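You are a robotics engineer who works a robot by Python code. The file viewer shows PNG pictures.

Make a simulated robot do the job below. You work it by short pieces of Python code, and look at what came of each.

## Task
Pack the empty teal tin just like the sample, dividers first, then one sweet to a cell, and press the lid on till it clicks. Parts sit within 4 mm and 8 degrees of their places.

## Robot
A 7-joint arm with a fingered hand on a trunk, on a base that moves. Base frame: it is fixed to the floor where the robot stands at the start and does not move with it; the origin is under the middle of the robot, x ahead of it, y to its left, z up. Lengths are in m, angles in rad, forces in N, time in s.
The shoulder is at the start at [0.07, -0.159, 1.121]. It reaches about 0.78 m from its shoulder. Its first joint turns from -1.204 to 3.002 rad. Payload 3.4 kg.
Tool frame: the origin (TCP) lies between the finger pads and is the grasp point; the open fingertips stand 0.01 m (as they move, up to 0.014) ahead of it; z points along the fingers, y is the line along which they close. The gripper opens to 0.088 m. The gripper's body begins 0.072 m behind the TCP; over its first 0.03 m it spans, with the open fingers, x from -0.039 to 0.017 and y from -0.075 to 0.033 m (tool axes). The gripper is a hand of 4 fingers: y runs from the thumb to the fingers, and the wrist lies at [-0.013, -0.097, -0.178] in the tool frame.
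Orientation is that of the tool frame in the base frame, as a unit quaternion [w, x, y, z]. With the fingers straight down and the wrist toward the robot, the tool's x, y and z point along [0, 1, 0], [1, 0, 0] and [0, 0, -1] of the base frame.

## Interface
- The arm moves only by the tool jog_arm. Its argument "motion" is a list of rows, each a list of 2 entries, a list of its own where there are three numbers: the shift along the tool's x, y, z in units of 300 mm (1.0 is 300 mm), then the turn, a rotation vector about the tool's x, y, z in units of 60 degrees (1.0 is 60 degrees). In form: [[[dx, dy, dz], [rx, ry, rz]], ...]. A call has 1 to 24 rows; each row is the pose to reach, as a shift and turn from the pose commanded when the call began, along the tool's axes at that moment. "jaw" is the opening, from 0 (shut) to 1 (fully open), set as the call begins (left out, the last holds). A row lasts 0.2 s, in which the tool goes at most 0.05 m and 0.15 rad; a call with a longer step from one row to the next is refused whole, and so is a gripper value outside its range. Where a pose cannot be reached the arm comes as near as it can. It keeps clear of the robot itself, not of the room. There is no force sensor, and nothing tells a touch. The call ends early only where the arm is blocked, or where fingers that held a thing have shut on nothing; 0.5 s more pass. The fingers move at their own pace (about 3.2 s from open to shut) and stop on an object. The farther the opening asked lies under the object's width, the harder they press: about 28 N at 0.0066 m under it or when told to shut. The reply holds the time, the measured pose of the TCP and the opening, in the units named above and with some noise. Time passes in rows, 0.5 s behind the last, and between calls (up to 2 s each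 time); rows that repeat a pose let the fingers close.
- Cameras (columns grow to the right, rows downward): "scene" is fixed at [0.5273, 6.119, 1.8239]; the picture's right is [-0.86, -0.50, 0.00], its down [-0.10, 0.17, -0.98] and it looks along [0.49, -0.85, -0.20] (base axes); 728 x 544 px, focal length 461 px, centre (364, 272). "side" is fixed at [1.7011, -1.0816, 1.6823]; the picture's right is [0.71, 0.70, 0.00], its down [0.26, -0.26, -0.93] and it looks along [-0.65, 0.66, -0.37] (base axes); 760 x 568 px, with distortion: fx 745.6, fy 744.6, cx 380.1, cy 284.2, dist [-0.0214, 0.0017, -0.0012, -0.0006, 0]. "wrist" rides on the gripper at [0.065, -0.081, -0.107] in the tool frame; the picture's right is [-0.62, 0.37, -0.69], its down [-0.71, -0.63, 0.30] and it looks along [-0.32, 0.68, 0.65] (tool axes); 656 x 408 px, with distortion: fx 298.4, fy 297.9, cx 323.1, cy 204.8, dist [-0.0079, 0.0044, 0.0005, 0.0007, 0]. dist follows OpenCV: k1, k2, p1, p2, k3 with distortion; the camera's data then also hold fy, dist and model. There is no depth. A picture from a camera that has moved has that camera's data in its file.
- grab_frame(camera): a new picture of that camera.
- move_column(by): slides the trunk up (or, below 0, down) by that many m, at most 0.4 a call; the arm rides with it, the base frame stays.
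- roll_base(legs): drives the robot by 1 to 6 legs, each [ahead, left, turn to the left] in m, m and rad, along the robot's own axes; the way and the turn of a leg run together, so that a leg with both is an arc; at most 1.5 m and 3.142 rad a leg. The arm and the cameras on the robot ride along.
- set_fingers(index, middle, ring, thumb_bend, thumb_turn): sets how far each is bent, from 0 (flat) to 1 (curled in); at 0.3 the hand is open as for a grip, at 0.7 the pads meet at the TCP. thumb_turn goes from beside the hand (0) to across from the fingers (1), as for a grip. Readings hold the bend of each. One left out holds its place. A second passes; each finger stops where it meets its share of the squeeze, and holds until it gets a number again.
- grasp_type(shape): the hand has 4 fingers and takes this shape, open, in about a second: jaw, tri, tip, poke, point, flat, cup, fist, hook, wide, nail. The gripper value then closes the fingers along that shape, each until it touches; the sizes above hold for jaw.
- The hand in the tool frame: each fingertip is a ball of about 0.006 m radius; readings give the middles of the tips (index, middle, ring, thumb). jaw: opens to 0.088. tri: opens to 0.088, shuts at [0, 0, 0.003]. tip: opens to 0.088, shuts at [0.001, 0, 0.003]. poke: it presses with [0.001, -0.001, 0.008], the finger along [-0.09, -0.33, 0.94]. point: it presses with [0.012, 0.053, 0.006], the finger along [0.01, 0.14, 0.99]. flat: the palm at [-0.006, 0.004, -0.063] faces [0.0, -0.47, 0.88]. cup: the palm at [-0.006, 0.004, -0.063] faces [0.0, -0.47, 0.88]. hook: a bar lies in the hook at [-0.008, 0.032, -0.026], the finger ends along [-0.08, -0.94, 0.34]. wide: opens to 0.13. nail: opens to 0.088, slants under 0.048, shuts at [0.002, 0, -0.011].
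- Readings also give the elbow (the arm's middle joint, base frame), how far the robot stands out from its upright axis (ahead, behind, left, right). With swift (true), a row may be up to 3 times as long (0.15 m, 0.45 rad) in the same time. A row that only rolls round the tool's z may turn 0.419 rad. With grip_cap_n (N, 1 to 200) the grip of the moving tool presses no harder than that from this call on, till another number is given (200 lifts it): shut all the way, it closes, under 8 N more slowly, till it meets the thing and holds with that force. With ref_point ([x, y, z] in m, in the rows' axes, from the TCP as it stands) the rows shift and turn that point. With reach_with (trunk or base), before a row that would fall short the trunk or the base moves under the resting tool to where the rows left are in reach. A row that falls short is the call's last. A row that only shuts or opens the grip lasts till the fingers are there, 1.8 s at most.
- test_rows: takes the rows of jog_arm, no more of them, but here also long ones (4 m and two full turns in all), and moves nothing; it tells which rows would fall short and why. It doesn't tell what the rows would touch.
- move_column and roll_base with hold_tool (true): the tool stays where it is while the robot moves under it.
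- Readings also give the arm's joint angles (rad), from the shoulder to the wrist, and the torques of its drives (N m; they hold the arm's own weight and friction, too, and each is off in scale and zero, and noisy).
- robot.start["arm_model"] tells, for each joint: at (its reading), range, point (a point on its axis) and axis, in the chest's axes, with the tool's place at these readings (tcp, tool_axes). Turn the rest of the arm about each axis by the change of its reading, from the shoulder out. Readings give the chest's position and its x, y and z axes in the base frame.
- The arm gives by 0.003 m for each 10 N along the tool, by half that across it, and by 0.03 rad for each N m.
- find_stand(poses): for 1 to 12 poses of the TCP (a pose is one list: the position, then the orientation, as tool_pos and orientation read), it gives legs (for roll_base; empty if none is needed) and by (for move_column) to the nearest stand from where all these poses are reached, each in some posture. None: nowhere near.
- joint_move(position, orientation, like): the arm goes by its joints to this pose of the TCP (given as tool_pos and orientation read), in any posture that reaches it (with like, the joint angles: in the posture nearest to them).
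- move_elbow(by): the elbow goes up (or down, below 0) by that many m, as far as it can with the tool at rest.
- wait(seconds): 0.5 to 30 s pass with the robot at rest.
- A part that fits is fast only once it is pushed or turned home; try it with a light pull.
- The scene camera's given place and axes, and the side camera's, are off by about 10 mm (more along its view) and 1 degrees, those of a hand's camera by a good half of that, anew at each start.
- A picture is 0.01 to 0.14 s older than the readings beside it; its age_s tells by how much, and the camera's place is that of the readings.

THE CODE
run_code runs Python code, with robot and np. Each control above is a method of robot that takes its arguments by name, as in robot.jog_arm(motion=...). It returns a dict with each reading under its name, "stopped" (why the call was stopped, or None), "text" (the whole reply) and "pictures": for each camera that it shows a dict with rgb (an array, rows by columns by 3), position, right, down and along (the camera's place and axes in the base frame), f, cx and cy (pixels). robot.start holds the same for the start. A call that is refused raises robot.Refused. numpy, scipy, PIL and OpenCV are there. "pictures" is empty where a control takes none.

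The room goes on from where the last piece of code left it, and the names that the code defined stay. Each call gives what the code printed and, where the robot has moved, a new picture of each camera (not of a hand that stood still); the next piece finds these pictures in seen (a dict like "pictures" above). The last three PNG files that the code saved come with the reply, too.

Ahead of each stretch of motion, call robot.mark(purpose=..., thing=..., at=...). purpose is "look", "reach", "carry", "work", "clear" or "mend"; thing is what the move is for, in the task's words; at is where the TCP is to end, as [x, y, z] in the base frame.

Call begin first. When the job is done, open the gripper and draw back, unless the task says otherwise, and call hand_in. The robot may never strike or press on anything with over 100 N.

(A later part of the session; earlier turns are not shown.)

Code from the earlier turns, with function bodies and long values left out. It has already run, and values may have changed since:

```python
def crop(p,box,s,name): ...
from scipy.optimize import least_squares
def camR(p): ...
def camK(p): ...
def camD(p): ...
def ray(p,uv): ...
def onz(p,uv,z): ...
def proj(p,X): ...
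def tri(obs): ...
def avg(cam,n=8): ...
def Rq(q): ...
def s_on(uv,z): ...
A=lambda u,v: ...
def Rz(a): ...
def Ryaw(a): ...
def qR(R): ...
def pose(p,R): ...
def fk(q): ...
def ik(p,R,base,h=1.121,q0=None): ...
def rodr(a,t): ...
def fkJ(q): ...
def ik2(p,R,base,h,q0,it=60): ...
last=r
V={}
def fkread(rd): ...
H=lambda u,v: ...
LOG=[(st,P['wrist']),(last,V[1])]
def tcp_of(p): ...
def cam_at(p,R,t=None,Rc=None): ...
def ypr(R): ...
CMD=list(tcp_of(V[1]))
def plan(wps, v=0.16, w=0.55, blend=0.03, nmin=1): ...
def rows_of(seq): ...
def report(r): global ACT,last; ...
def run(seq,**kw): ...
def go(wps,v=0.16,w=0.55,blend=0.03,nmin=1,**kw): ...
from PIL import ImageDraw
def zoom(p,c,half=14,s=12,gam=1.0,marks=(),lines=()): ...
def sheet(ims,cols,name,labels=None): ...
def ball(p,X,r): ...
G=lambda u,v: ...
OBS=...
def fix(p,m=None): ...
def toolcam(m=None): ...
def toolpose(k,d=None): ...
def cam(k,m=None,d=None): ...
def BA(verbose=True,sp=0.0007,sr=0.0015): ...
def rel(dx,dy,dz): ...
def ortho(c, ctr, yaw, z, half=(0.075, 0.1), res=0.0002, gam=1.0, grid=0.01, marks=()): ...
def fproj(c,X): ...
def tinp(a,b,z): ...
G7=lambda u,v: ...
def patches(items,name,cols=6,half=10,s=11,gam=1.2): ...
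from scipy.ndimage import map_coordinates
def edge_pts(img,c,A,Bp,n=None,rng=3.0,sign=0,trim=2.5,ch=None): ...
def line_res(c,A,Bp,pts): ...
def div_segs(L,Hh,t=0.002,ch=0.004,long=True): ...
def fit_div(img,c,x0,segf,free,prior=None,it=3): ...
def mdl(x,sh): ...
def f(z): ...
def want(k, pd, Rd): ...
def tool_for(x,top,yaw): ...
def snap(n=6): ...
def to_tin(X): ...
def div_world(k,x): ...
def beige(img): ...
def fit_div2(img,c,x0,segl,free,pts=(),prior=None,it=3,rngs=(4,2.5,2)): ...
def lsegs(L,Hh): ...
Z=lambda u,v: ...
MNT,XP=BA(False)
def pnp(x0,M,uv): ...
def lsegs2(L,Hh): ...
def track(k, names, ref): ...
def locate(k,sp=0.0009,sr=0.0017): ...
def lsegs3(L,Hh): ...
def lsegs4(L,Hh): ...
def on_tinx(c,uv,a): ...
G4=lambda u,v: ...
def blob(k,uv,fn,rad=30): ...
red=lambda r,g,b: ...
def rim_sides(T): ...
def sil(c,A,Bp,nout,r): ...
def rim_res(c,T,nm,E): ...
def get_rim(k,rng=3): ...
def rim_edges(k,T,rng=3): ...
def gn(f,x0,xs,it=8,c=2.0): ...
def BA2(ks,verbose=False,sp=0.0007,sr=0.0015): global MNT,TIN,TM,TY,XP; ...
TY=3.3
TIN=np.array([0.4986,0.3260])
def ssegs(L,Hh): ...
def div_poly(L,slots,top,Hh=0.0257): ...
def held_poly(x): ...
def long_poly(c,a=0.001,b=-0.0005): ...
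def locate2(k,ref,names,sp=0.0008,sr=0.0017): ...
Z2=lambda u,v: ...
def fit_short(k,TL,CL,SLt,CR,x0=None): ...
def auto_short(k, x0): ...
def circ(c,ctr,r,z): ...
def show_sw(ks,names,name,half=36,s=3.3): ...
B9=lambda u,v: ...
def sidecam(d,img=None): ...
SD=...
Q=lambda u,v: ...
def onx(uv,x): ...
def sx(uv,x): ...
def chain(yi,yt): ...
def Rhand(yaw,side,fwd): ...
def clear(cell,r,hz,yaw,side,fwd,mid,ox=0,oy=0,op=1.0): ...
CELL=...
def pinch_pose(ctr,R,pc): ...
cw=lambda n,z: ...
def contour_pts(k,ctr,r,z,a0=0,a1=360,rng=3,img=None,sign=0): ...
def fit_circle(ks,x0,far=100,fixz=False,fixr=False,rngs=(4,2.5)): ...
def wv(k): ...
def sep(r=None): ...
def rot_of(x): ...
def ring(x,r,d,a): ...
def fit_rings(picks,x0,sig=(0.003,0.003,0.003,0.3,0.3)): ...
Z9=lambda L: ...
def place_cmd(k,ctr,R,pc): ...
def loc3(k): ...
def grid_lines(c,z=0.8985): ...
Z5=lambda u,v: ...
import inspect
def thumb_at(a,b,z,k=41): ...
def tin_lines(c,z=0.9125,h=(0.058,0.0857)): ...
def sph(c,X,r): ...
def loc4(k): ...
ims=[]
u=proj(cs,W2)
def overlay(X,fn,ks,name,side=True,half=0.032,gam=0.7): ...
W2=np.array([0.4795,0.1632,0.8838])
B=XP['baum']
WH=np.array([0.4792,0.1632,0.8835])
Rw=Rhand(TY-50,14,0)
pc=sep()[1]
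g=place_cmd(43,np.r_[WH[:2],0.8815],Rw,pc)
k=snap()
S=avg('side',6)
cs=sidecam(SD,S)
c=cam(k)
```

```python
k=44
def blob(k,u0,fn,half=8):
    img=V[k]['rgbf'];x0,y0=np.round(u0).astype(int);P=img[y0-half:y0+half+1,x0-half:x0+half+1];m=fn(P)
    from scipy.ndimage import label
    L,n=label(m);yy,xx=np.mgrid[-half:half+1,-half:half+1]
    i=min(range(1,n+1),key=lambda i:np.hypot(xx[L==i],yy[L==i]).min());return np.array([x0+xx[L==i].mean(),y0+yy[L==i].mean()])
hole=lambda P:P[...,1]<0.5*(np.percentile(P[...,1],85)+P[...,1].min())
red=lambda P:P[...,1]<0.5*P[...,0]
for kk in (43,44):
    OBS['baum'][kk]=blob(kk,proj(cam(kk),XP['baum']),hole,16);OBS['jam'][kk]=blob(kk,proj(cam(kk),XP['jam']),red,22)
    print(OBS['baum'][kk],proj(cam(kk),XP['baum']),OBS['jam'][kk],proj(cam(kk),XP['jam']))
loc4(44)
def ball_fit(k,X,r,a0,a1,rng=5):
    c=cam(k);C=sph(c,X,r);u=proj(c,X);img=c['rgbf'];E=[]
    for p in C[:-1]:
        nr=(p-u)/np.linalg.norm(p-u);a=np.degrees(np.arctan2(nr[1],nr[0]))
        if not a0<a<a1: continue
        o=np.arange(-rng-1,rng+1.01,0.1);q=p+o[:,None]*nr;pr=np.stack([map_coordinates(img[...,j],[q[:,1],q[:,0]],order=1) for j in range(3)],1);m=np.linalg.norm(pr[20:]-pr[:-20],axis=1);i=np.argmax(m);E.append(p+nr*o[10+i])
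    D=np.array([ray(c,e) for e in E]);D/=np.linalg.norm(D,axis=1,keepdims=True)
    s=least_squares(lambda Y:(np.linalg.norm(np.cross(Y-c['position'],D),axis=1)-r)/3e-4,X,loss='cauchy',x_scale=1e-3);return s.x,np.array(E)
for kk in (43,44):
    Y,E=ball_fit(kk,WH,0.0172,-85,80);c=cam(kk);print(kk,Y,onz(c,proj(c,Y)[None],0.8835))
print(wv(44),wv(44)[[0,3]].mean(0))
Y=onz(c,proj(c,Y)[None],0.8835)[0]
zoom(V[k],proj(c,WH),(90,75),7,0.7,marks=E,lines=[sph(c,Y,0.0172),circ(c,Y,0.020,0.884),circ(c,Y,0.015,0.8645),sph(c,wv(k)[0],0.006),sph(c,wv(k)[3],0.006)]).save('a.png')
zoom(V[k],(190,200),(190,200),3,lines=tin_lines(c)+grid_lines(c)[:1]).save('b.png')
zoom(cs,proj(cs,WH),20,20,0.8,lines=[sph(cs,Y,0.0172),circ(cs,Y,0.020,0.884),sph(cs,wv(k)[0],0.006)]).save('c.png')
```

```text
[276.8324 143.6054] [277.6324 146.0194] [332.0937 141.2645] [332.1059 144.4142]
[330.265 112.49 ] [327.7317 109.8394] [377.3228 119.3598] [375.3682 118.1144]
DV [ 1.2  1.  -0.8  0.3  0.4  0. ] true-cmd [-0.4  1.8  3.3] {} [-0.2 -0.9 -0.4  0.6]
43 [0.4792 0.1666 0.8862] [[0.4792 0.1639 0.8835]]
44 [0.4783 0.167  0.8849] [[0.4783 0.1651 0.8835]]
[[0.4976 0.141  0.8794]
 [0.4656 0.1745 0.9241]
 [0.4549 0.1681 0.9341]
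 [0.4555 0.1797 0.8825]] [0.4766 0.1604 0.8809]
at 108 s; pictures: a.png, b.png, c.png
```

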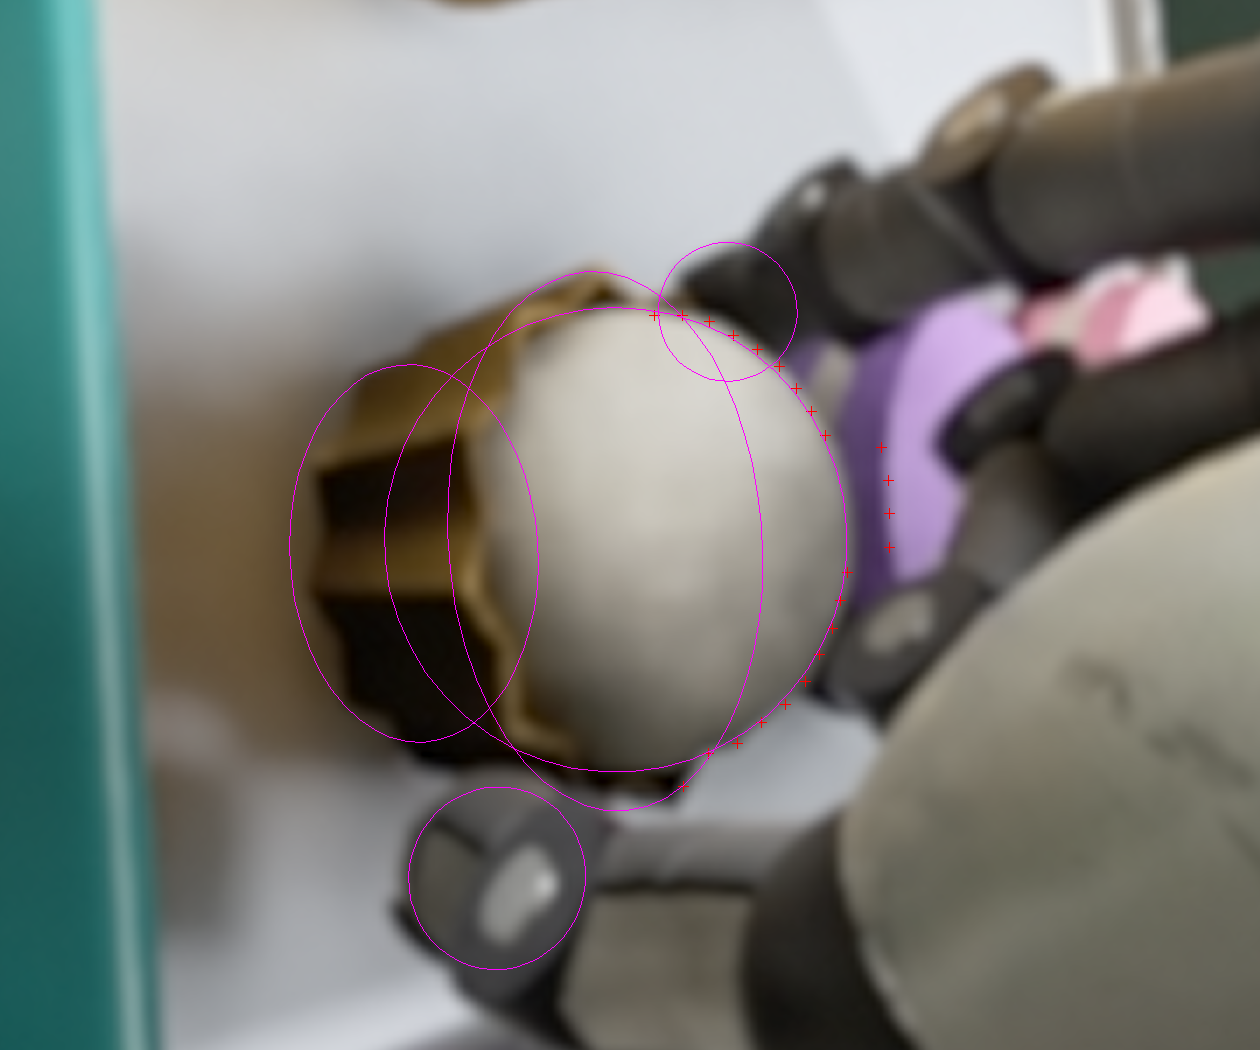

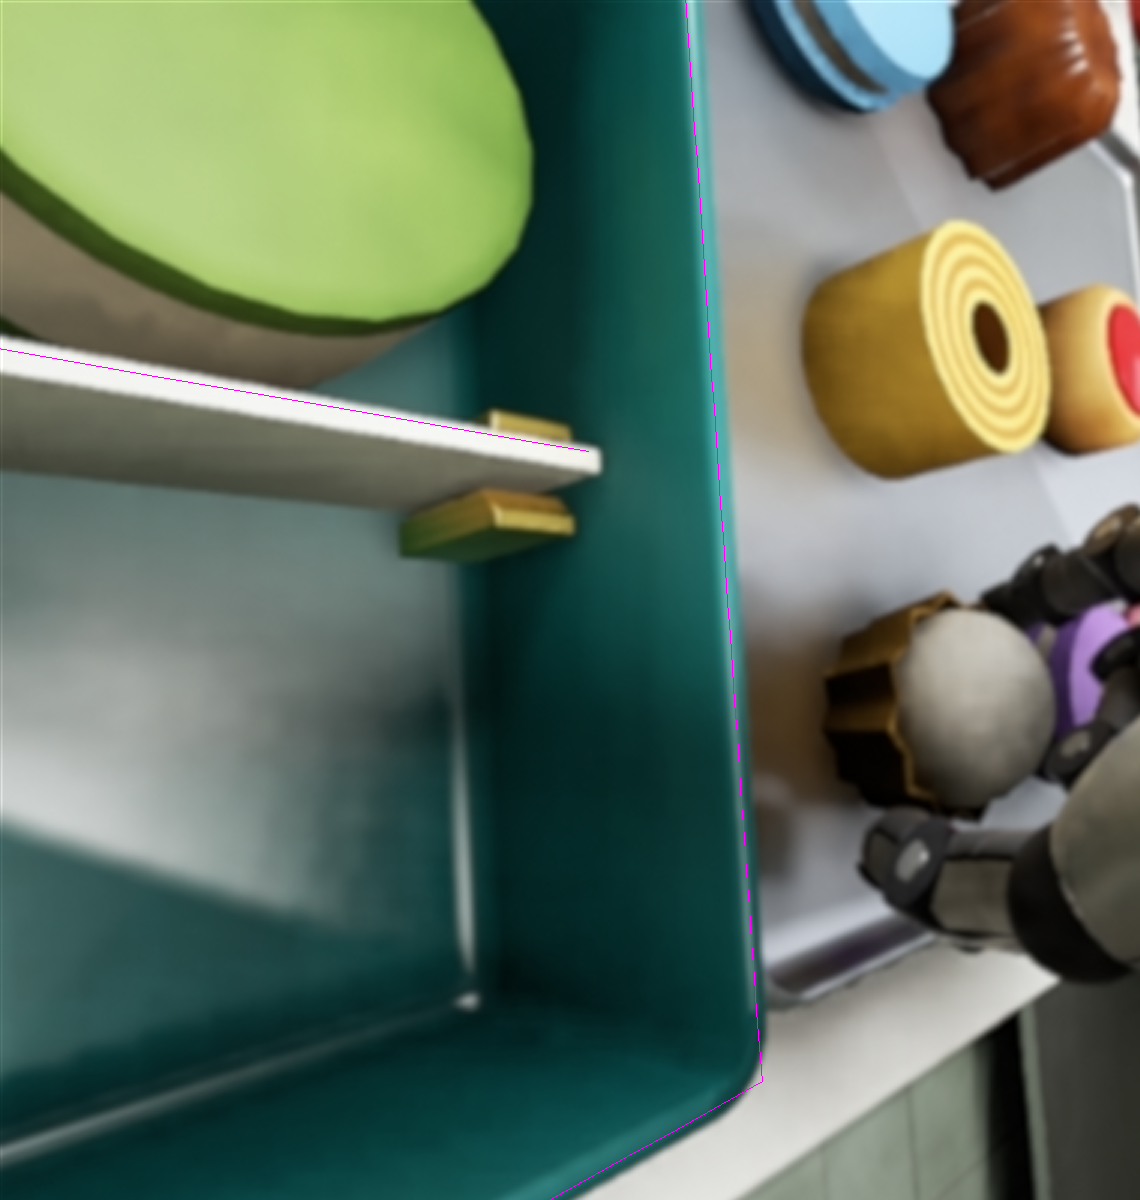

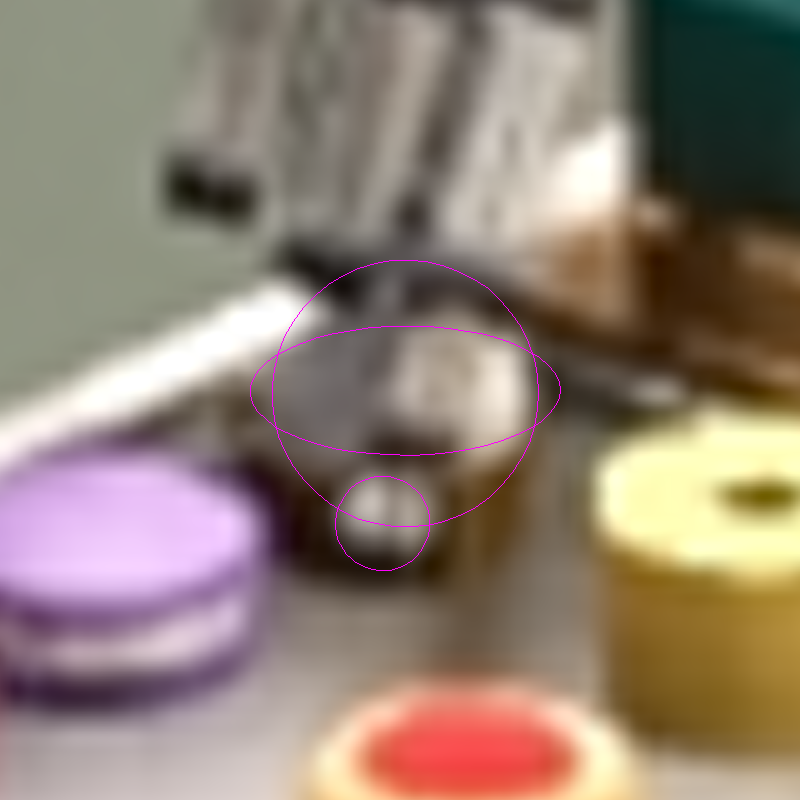

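```python
p=CMD[0]+(0.0018,0.0020,0.0003)
robot.mark(purpose='reach',thing='white truffle',at=list(map(float,p)))
run([(p,CMD[1])])
r=robot.set_fingers(index=0.45,thumb_bend=0.665,thumb_turn=1.0);report(r);print(sep())
k=snap();c=cam(k)
print(wv(k), wv(k)[[0,3]].mean(0))
zoom(V[k],(315,236),(90,75),7,0.7).save('a.png')
zoom(V[k-1],(315,236),(90,75),7,0.7).save('b.png')
```

```text
stopped None | act [0.467  0.1713 0.8852] [-45.93  10.31 -10.07] | act-cmd mm [-0.8  1.1  3.9] | w 0.0424 bend [0.36, 0.93, 0.95, 0.63, 1.0]
  q [2.246, 0.447, 0.567, 2.084, 1.525, 1.365, -0.831] tau [10.09, -1.82, 3.64, -2.63, -0.09, 0.49, -0.03] chest [0.0217, 0.267, 1.121] 
  tips [[0.0046, 0.043, 0.0039], [-0.007, -0.0032, -0.0393], [-0.0213, -0.0059, -0.0459], [-0.0002, -0.014, 0.0019]]
stopped None | act [0.4669 0.1714 0.8852] [-45.89  10.31 -10.07] | act-cmd mm [-0.9  1.2  3.9] | w 0.0384 bend [0.37, 0.93, 0.95, 0.67, 1.0]
  q [2.246, 0.447, 0.567, 2.084, 1.525, 1.365, -0.831] tau [10.58, -1.37, 3.28, -2.44, -0.15, 0.45, 0.04] chest [0.0216, 0.2669, 1.121] 
  tips [[0.0068, 0.0415, 0.0042], [-0.007, -0.0032, -0.0393], [-0.0213, -0.0059, -0.0459], [-0.0001, -0.0101, 0.0024]]
(np.float64(0.05209040218696723), array([0.0033, 0.0157, 0.0033]))
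view 45
[[0.4994 0.1449 0.8796]
 [0.4668 0.1758 0.925 ]
 [0.456  0.1695 0.935 ]
 [0.4595 0.1783 0.8829]] [0.4794 0.1616 0.8812]
at 110 s; pictures: scene, wrist, side, a.png, b.png
```

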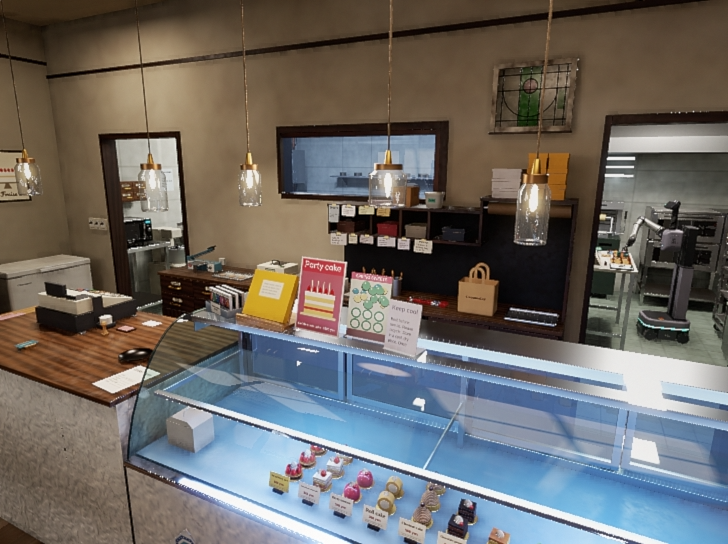

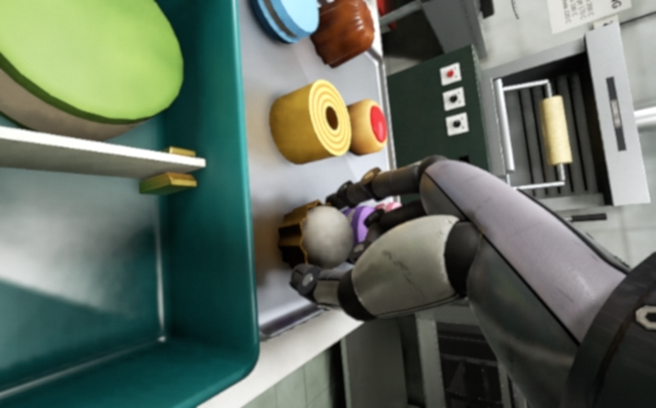

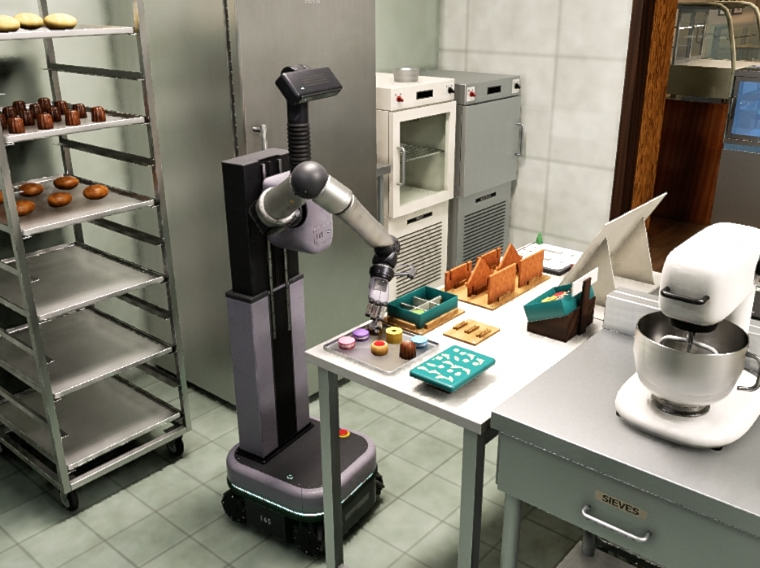

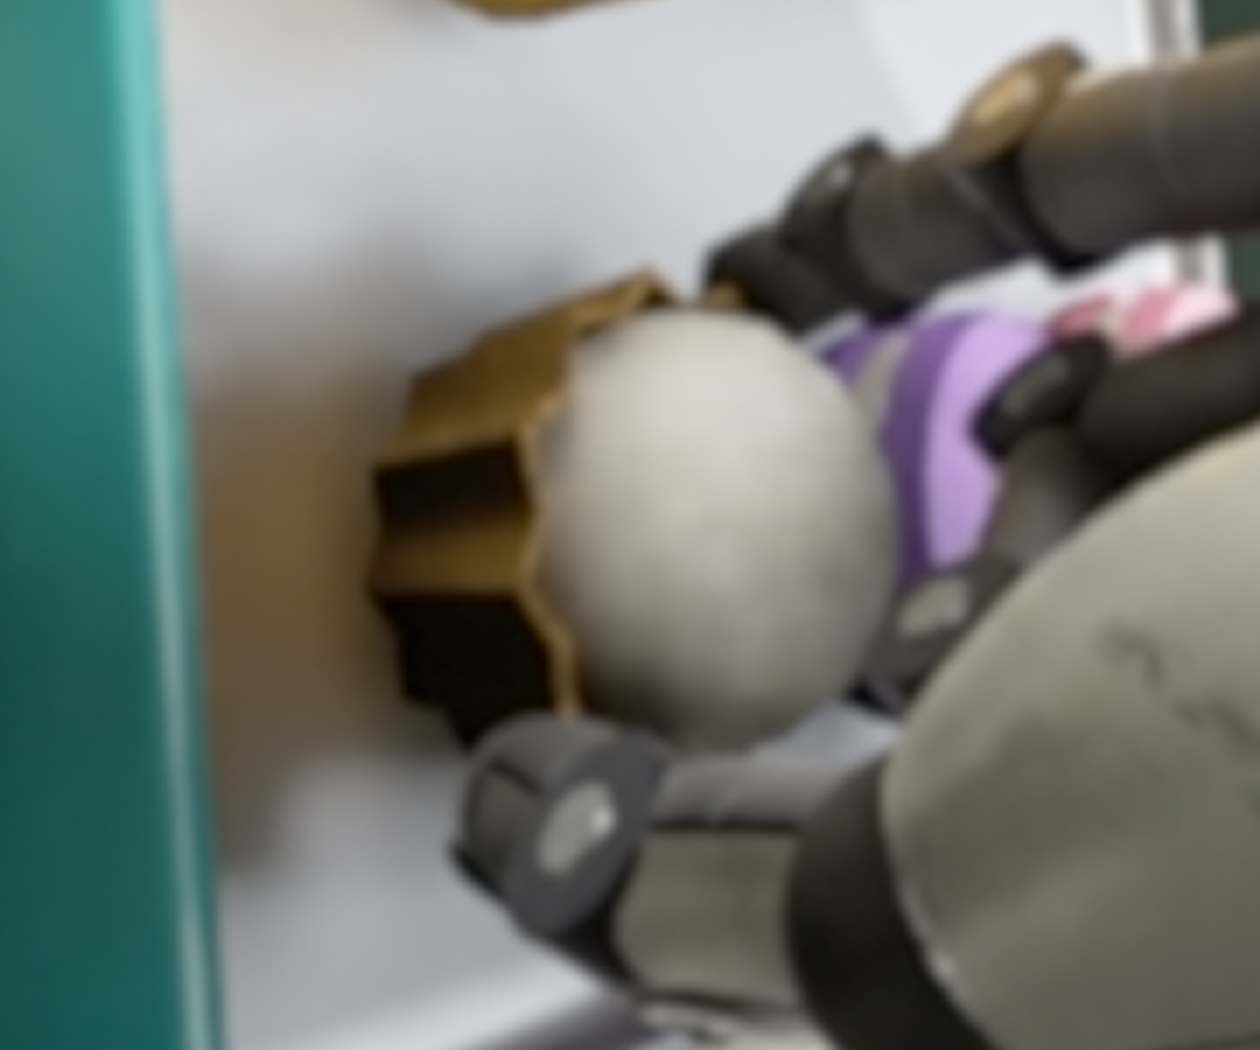

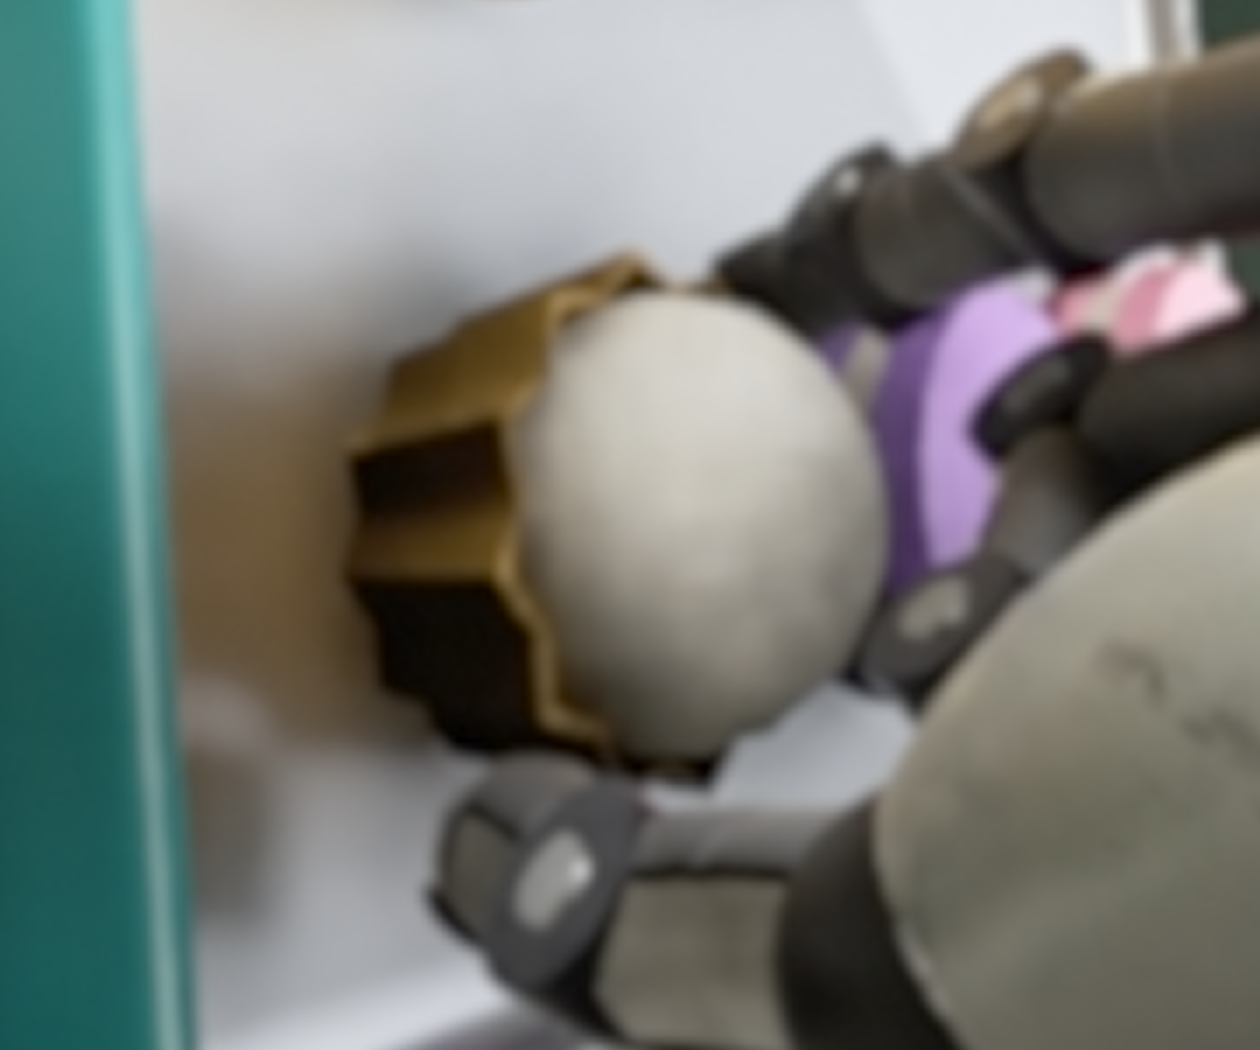

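```python
prev=None
for r_,p_ in LOG[-26:]:
    f=np.array(r_['fingertips'])*1e3
    print(r_['t'],r_['shape'],r_['bend'],f[0],f[3],round(np.linalg.norm(f[0]-f[3]),1),r_['gripper_width'],r_['tool_pos'])
print(last['text'])
```

```text
66.1 tri [0.7, 0.71, 1.0, 0.7, 1.0] [5.4 2.9 3.3] [-1.9 -6.1  2.5] 11.6 0.0001 [0.4808, 0.2945, 0.9041]
67.8 tri [0.7, 0.71, 1.0, 0.7, 1.0] [5.4 2.9 3.3] [-1.9 -6.1  2.5] 11.6 0.0001 [0.4805, 0.2973, 0.8911]
70.0 tri [0.6, 0.6, 0.95, 0.61, 1.0] [ 6.8 15.5  4.5] [  0.3 -17.4   3.2] 33.6 0.0201 [0.481, 0.2975, 0.8943]
73.2 tri [0.6, 0.6, 0.95, 0.61, 1.0] [ 6.8 15.5  4.5] [  0.3 -17.4   3.2] 33.6 0.0201 [0.6113, 0.0535, 0.9122]
75.6 fingers [0.31, 0.93, 0.95, 0.4, 0.98] [ 5.2 49.2  2.9] [  3.8 -27.3   4.7] 76.5 0.0617 [0.6115, 0.0534, 0.9121]
77.1 fingers [0.31, 0.93, 0.95, 0.4, 0.99] [ 5.2 49.2  2.9] [  2.7 -27.6   3.5] 76.8 0.0605 [0.608, 0.0485, 0.89]
78.4 fingers [0.34, 0.93, 0.95, 0.68, 1.0] [ 5.1 45.4  3.4] [ -0.3 -12.2   3.7] 57.9 0.0428 [0.608, 0.0485, 0.89]
79.7 fingers [0.31, 0.93, 0.95, 0.68, 1.0] [ 5.5 48.1  2.1] [ -0.3 -12.2   3.7] 60.6 0.0452 [0.608, 0.0485, 0.89]
80.3 fingers [0.31, 0.93, 0.95, 0.67, 1.0] [ 6.  49.2  3.5] [-0.2 -9.4  2.1] 58.9 0.0443 [0.6083, 0.0488, 0.8894]
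81.6 fingers [0.33, 0.93, 0.95, 0.73, 1.0] [ 6.5 47.2  3.4] [ 0.6 -5.9  2.8] 53.4 0.0386 [0.6084, 0.0488, 0.8894]
83.1 fingers [0.42, 0.93, 0.95, 0.69, 1.0] [ 5.  37.4  3.5] [-0.2 -7.5  1.8] 45.2 0.0289 [0.6088, 0.0492, 0.9172]
84.5 fingers [0.33, 0.93, 0.95, 0.52, 1.0] [ 4.3 45.5  3.8] [ -0.8 -20.7   2.5] 66.4 0.0512 [0.6088, 0.0492, 0.9171]
86.5 fingers [0.32, 0.93, 0.95, 0.47, 1.0] [ 5.2 47.4  2.9] [ -0.8 -20.7   2.5] 68.4 0.0532 [0.6127, 0.0401, 0.9019]
88.0 fingers [0.35, 0.93, 0.95, 0.47, 1.0] [ 6.1 44.5  3.6] [ -0.8 -20.7   2.5] 65.6 0.0508 [0.6122, 0.041, 0.8867]
89.3 fingers [0.4, 0.93, 0.95, 0.7, 1.0] [ 5.4 38.2  4.9] [ 1.  -4.8  1.3] 43.4 0.0284 [0.6122, 0.0409, 0.8867]
91.2 fingers [0.41, 0.93, 0.95, 0.71, 1.0] [ 6.7 35.9  4.6] [ 1.  -4.8  1.3] 41.2 0.0264 [0.6117, 0.0402, 0.9092]
94.4 fingers [0.41, 0.93, 0.95, 0.71, 1.0] [ 6.7 35.9  4.6] [ 1.6 -4.1  2.3] 40.4 0.0263 [0.5144, 0.2804, 0.9397]
96.2 fingers [0.41, 0.93, 0.95, 0.71, 1.0] [ 6.7 35.9  4.6] [ 1.6 -4.1  2.3] 40.4 0.0264 [0.5157, 0.2803, 0.8932]
97.6 fingers [0.35, 0.93, 0.95, 0.65, 1.0] [ 5.7 41.3  4.8] [ -0.9 -12.1   1.9] 53.9 0.0384 [0.5161, 0.2803, 0.8918]
99.6 fingers [0.37, 0.93, 0.95, 0.63, 1.0] [ 4.6 38.9  4.5] [ -0.2 -14.    1.9] 53.2 0.0384 [0.5167, 0.2797, 0.9352]
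102.9 fingers [0.36, 0.93, 0.95, 0.63, 1.0] [ 4.6 43.   3.9] [ -0.2 -14.    1.9] 57.2 0.0424 [0.548, 0.299, 0.8976]
103.6 fingers [0.36, 0.93, 0.95, 0.63, 1.0] [ 4.6 43.   3.9] [ -0.2 -14.    1.9] 57.2 0.0424 [0.5489, 0.2988, 0.8986]
106.2 fingers [0.36, 0.93, 0.95, 0.63, 1.0] [ 4.6 43.   3.9] [ -0.2 -14.    1.9] 57.2 0.0424 [0.4696, 0.1782, 0.9315]
108.1 fingers [0.36, 0.93, 0.95, 0.63, 1.0] [ 4.6 43.   3.9] [ -0.2 -14.    1.9] 57.2 0.0424 [0.4657, 0.1685, 0.8815]
108.7 fingers [0.36, 0.93, 0.95, 0.63, 1.0] [ 4.6 43.   3.9] [ -0.2 -14.    1.9] 57.2 0.0424 [0.4682, 0.1721, 0.8844]
109.8 fingers [0.37, 0.93, 0.95, 0.67, 1.0] [ 6.8 41.5  4.2] [ -0.1 -10.1   2.4] 52.1 0.0384 [0.4681, 0.1722, 0.8844]
t: 109.8
tool_pos: [0.4681, 0.1722, 0.8844]
orientation: [0.048, 0.922, 0.365, -0.115]
gripper_width: 0.0384
shape: fingers
bend: [0.37, 0.93, 0.95, 0.67, 1.0]
fingertips: [[0.0068, 0.0415, 0.0042], [-0.007, -0.0032, -0.0393], [-0.0213, -0.0059, -0.0459], [-0.0001, -0.0101, 0.0024]]
joint angles: [2.246, 0.447, 0.567, 2.084, 1.525, 1.365, -0.831]
joint torques: [10.58, -1.37, 3.28, -2.44, -0.15, 0.45, 0.04]
elbow: [0.3557, 0.063, 1.2641]
trunk travel left (down, up): [-0.743, 0.097]
robot x, y, heading: [0.0243, 0.2709, 0.205]
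stands out: [0.468, 0.247, 0.252, 0.338]
chest position: [0.0216, 0.2669, 1.121]
chest axes: [[0.9789, 0.2045, -0.0006], [-0.2045, 0.9789, 0.001], [0.0008, -0.0008, 1.0]]
at 110 s; pictures: none, as the robot has not moved
```

```python
p0,Rc=CMD[0].copy(),CMD[1].copy()
robot.mark(purpose='carry',thing='white truffle',at=list(map(float,pinch_pose(cw('white',0.893),Rw,sep()[1])[0])))
r=run([(p0+(0,0,h),Rc) for h in (0,0,0.002,0.006,0.012,0.02,0.027,0.03)],grip_cap_n=11);print(sep())
k=snap();c=cam(k)
print(wv(k), wv(k)[[0,3]].mean(0))
zoom(V[k],(315,236),(90,75),7,0.7).save('a.png')
S=avg('side',4);crop(S,(340,280,420,350),12,'c.png')
```

```text
stopped None | act [0.4667 0.1722 0.9132] [-45.92  10.31 -10.11] | act-cmd mm [-1.2  2.1  1.9] | w 0.0323 bend [0.43, 0.93, 0.95, 0.66, 1.0]
  q [2.321, 0.469, 0.588, 2.1, 1.578, 1.401, -0.887] tau [10.69, -1.11, 3.55, -2.58, -0.11, 0.52, -0.01] chest [0.0216, 0.2669, 1.121] 
  tips [[0.0067, 0.0359, 0.0032], [-0.007, -0.0032, -0.0393], [-0.0213, -0.0059, -0.0459], [0.0006, -0.0122, 0.0022]]
(np.float64(0.048495566807699036), array([0.0037, 0.0118, 0.0027]))
view 46
[[0.4954 0.1499 0.9086]
 [0.4666 0.1767 0.953 ]
 [0.4558 0.1703 0.963 ]
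 [0.4583 0.1811 0.9109]] [0.4769 0.1655 0.9097]
at 112 s; pictures: scene, wrist, side, a.png, c.png
```

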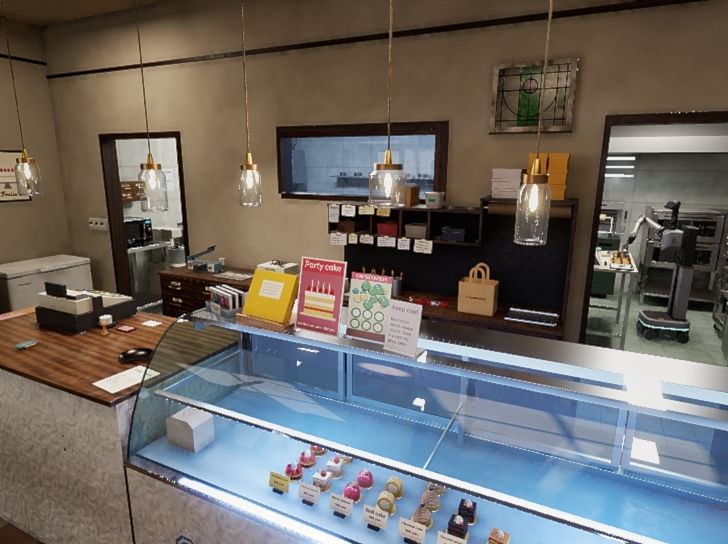

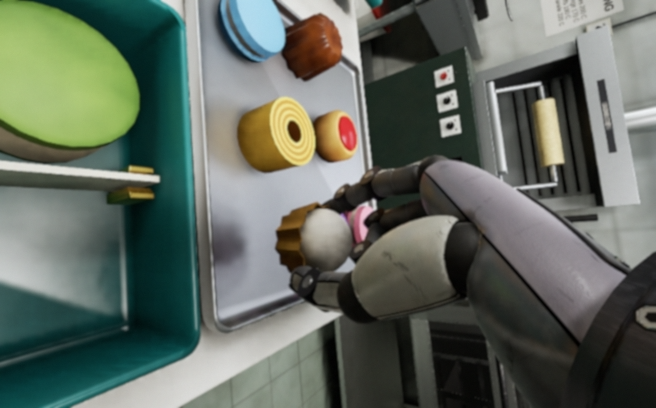

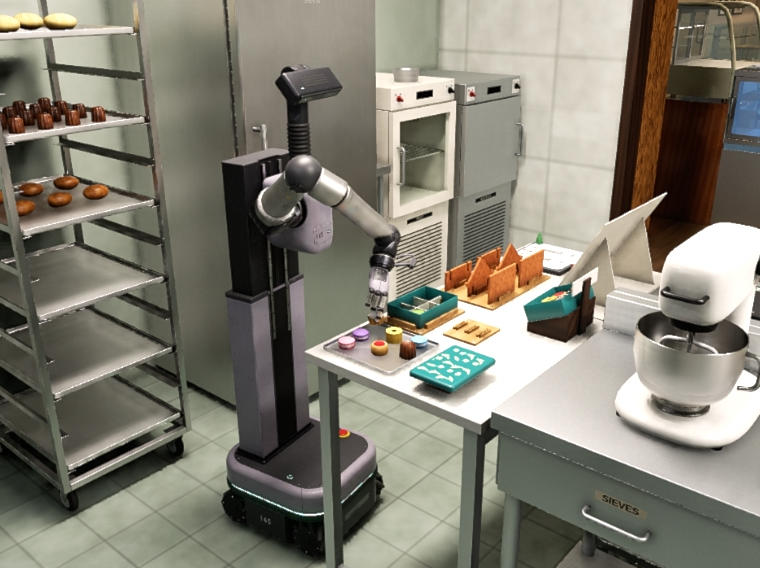

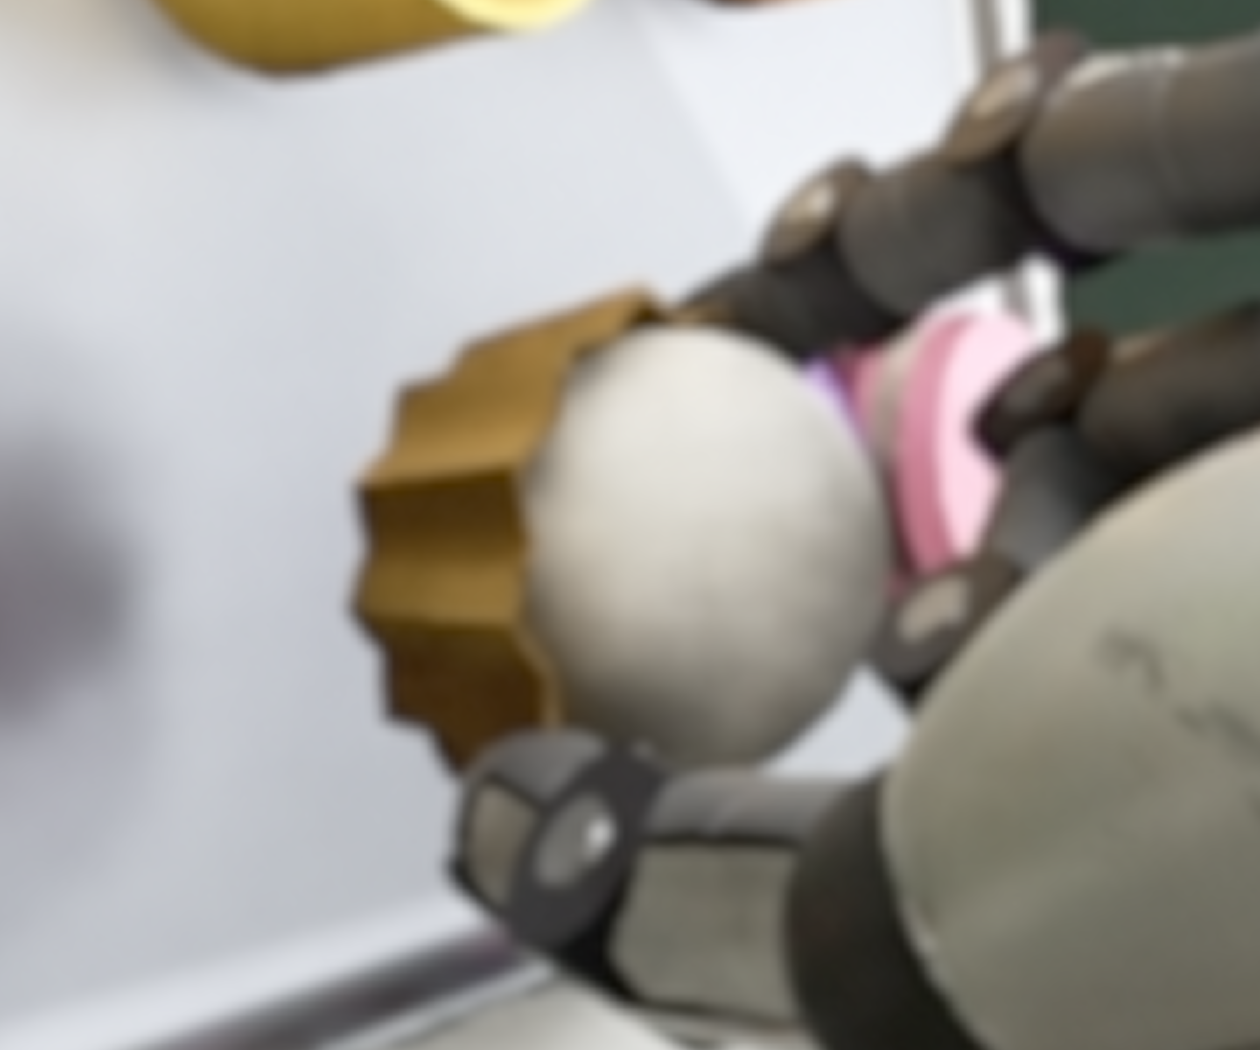

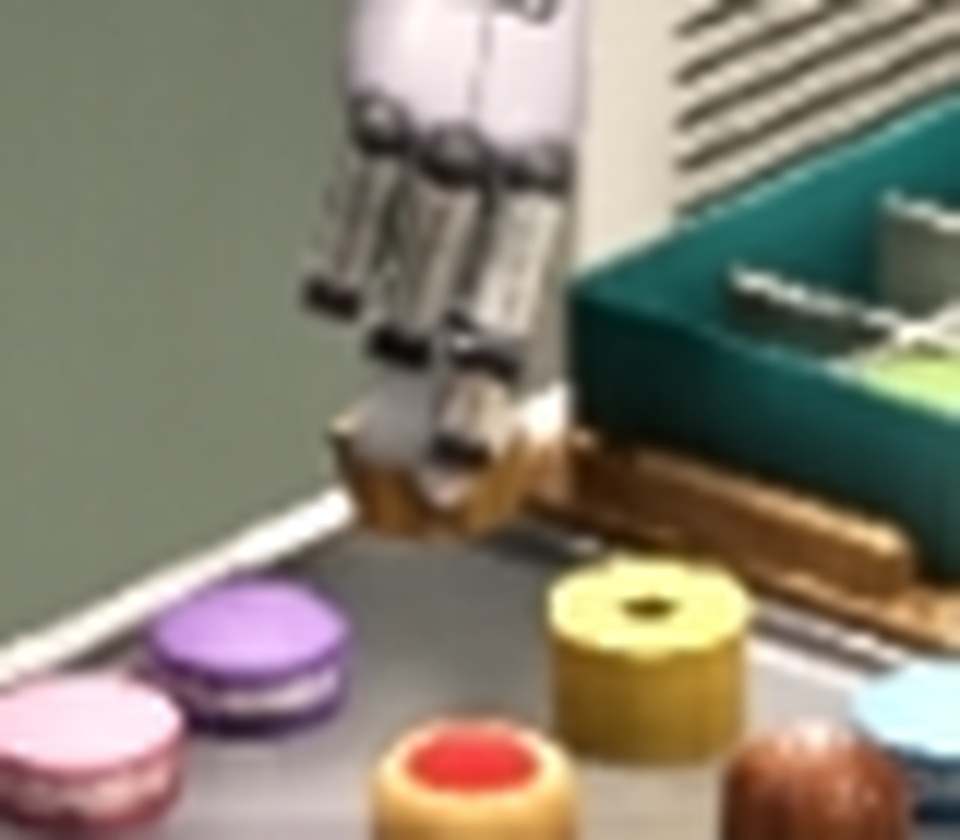

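```python
t44,R44=toolpose(44);c=cam(44)
Xw=np.array([0.479,0.1628,0.881]);u=proj(c,Xw)+np.array([10,35])/7
Xn=onz(c,u[None],0.881)[0];pw_=R44.T@(Xn-t44);print(pw_,sep()[1])
PCW=(pw_+sep()[1])/2
Rw2=Rhand(TY-52,14,0)
Rw2=Rz(-2)@Rw
a=pinch_pose(cw('white',0.943),Rw2,PCW);b=pinch_pose(cw('white',0.922),Rw2,PCW)
go([(CMD[0]+(0,0.008,0.033),CMD[1]),a,b],v=0.10,blend=0.010);print(sep())
k=snap();loc3(k);c=cam(k)
print(to_tin(wv(k))*1e3,to_tin(toolpose(k)[0]+toolpose(k)[1]@PCW)*1e3)
crop(V[k],(0,0,656,408),2,'a.png')
ortho(cam(k),TIN,TY,0.8985,half=(0.07,0.095),res=0.0002).save('b.png')
```

```text
[0.0029 0.0133 0.0027] [0.0037 0.0118 0.0027]
stopped None | act [0.4663 0.2767 0.9258] [-47.8   10.54  -9.26] | act-cmd mm [2.4 1.6 2.5] | w 0.0323 bend [0.43, 0.93, 0.95, 0.66, 1.0]
  q [2.213, 0.19, 0.785, 1.852, 1.798, 1.489, -0.841] tau [10.92, 0.1, 3.3, -3.4, -0.26, 0.37, 0.08] chest [0.0217, 0.2672, 1.121] 
  tips [[0.0067, 0.0359, 0.0032], [-0.007, -0.0032, -0.0393], [-0.0213, -0.0059, -0.0459], [0.0006, -0.0122, 0.0022]]
(np.float64(0.048495566807699036), array([0.0037, 0.0118, 0.0027]))
view 47
rackNR 0.99 [ 2.8 -0.8]; 
DV [-0.4  0.8 -1.2  0.2  0.6  0.4] rms 0.1268198781264094 true-cmd [1.9 2.4 1.3]
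DV [-0.4  2.3 -0.8  5.   1.2  1.4] true-cmd [1.9 3.9 1.7]
[[ -8.7623 -69.7273 920.0403]
 [-35.1667 -41.1203 964.8421]
 [-46.4734 -46.6397 974.6927]
 [-42.908  -35.4005 922.7901]] [-25.6574 -53.3547 921.5195]
at 114 s; pictures: scene, wrist, side, a.png, b.png
```

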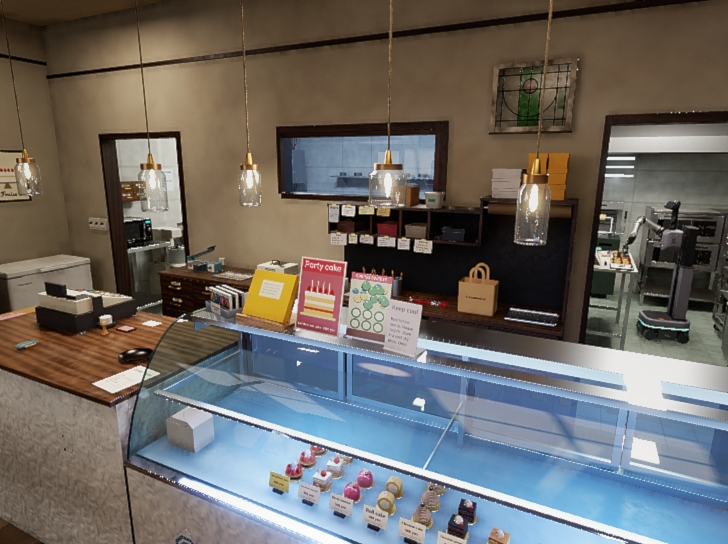

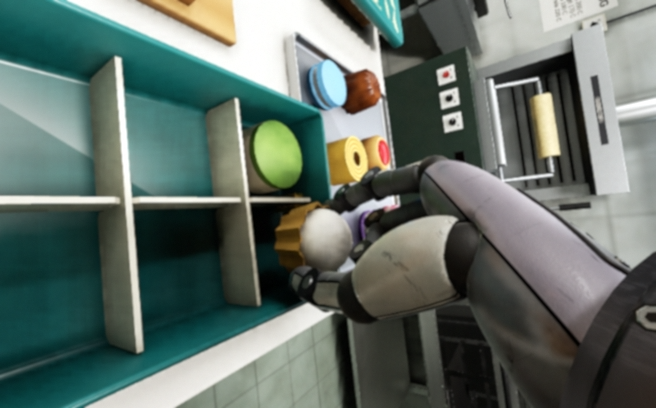

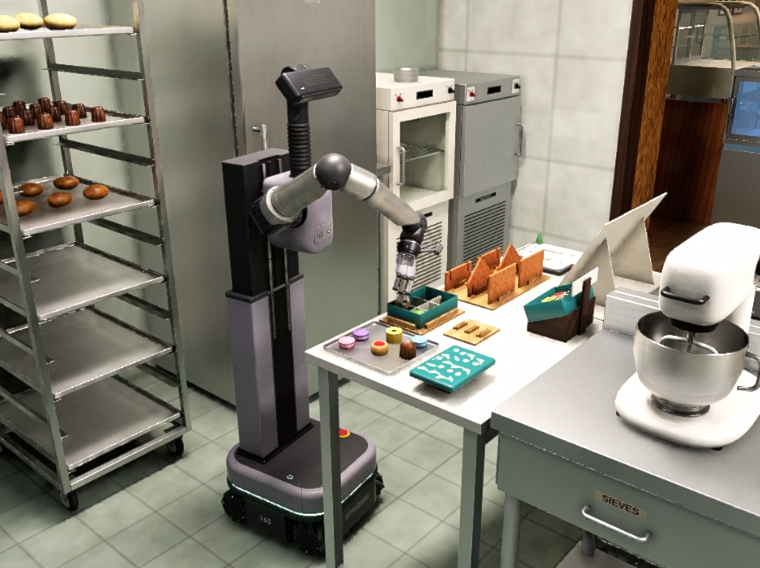

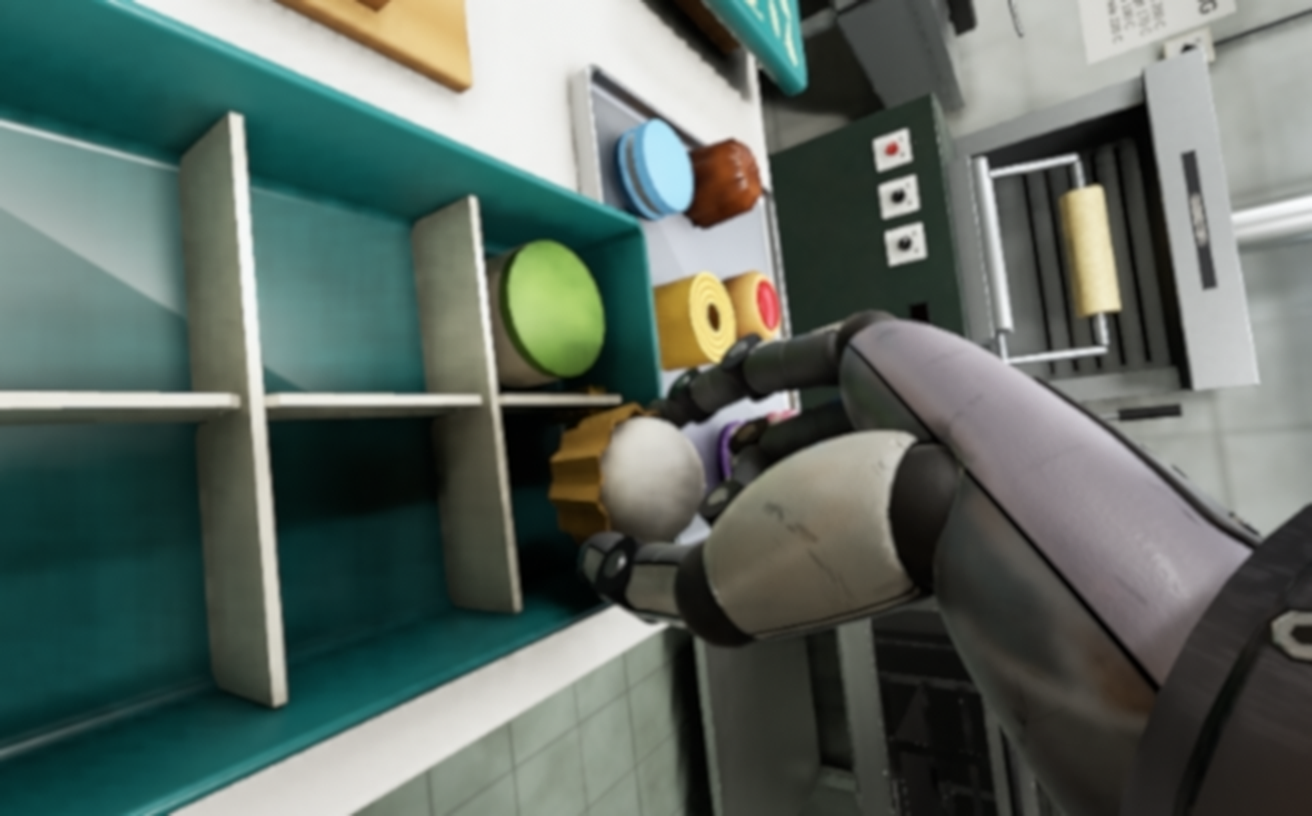

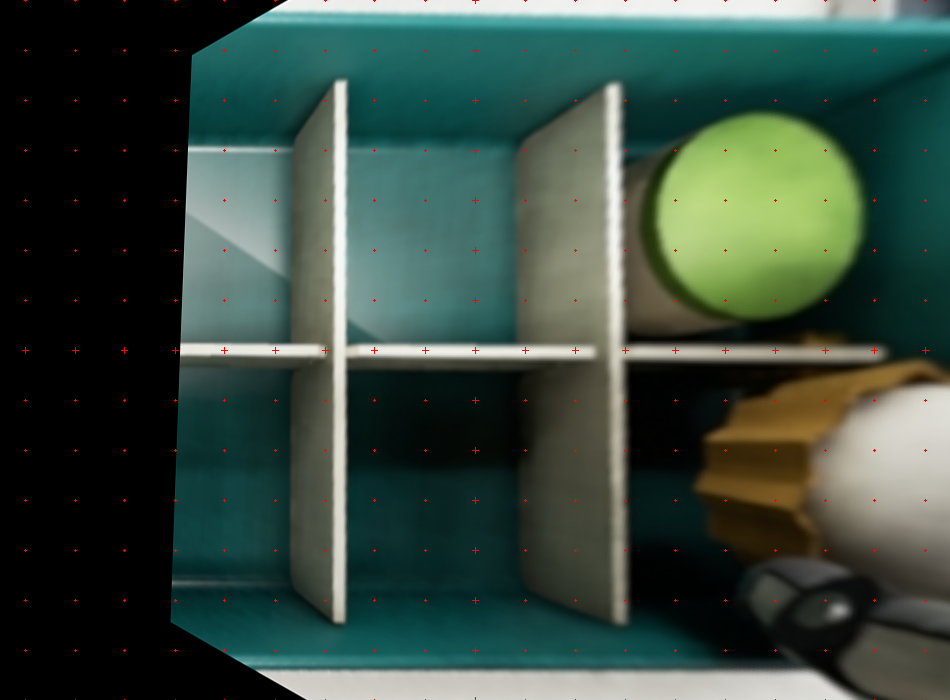

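```python
def locg(k,ref=None):
    # refine view pose from rim, then report the grid as seen
    loc3(k)
go([(CMD[0]+Rz(TY)@np.array([-0.0012,-0.0012,-0.017]),CMD[1])],v=0.04)
k=snap();loc3(k);c=cam(k)
print(to_tin(wv(k))*1e3,to_tin(toolpose(k)[0]+toolpose(k)[1]@PCW)*1e3)
ortho(cam(k),TIN,TY,0.8985,half=(0.07,0.095),res=0.0002,gam=0.7).save('b.png')
```

```text
stopped None | act [0.464  0.2758 0.9105] [-47.96  10.56  -9.27] | act-cmd mm [1.2 2.  4.2] | w 0.0323 bend [0.43, 0.93, 0.95, 0.66, 1.0]
  q [2.183, 0.182, 0.768, 1.857, 1.775, 1.464, -0.813] tau [10.91, -0.02, 3.17, -2.84, -0.26, 0.37, 0.08] chest [0.0217, 0.2673, 1.121] 
  tips [[0.0067, 0.0359, 0.0032], [-0.007, -0.0032, -0.0393], [-0.0213, -0.0059, -0.0459], [0.0006, -0.0122, 0.0022]]
view 48
rackNR 0.98 [ 2.8 -0.4]; 
DV [-0.2  0.8 -1.1  0.1  0.5  0.4] rms 0.11188560875579512 true-cmd [0.9 2.9 3.1]
DV [-0.1  1.4 -1.2 10.8  1.2  0.9] true-cmd [1.  3.4 3. ]
[[-10.9507 -71.4547 904.2553]
 [-37.2836 -42.991  949.1903]
 [-48.6127 -48.5239 959.0075]
 [-44.9865 -37.032  907.1645]] [-27.7934 -55.0352 905.8102]
at 115 s; pictures: scene, wrist, side, b.png
```

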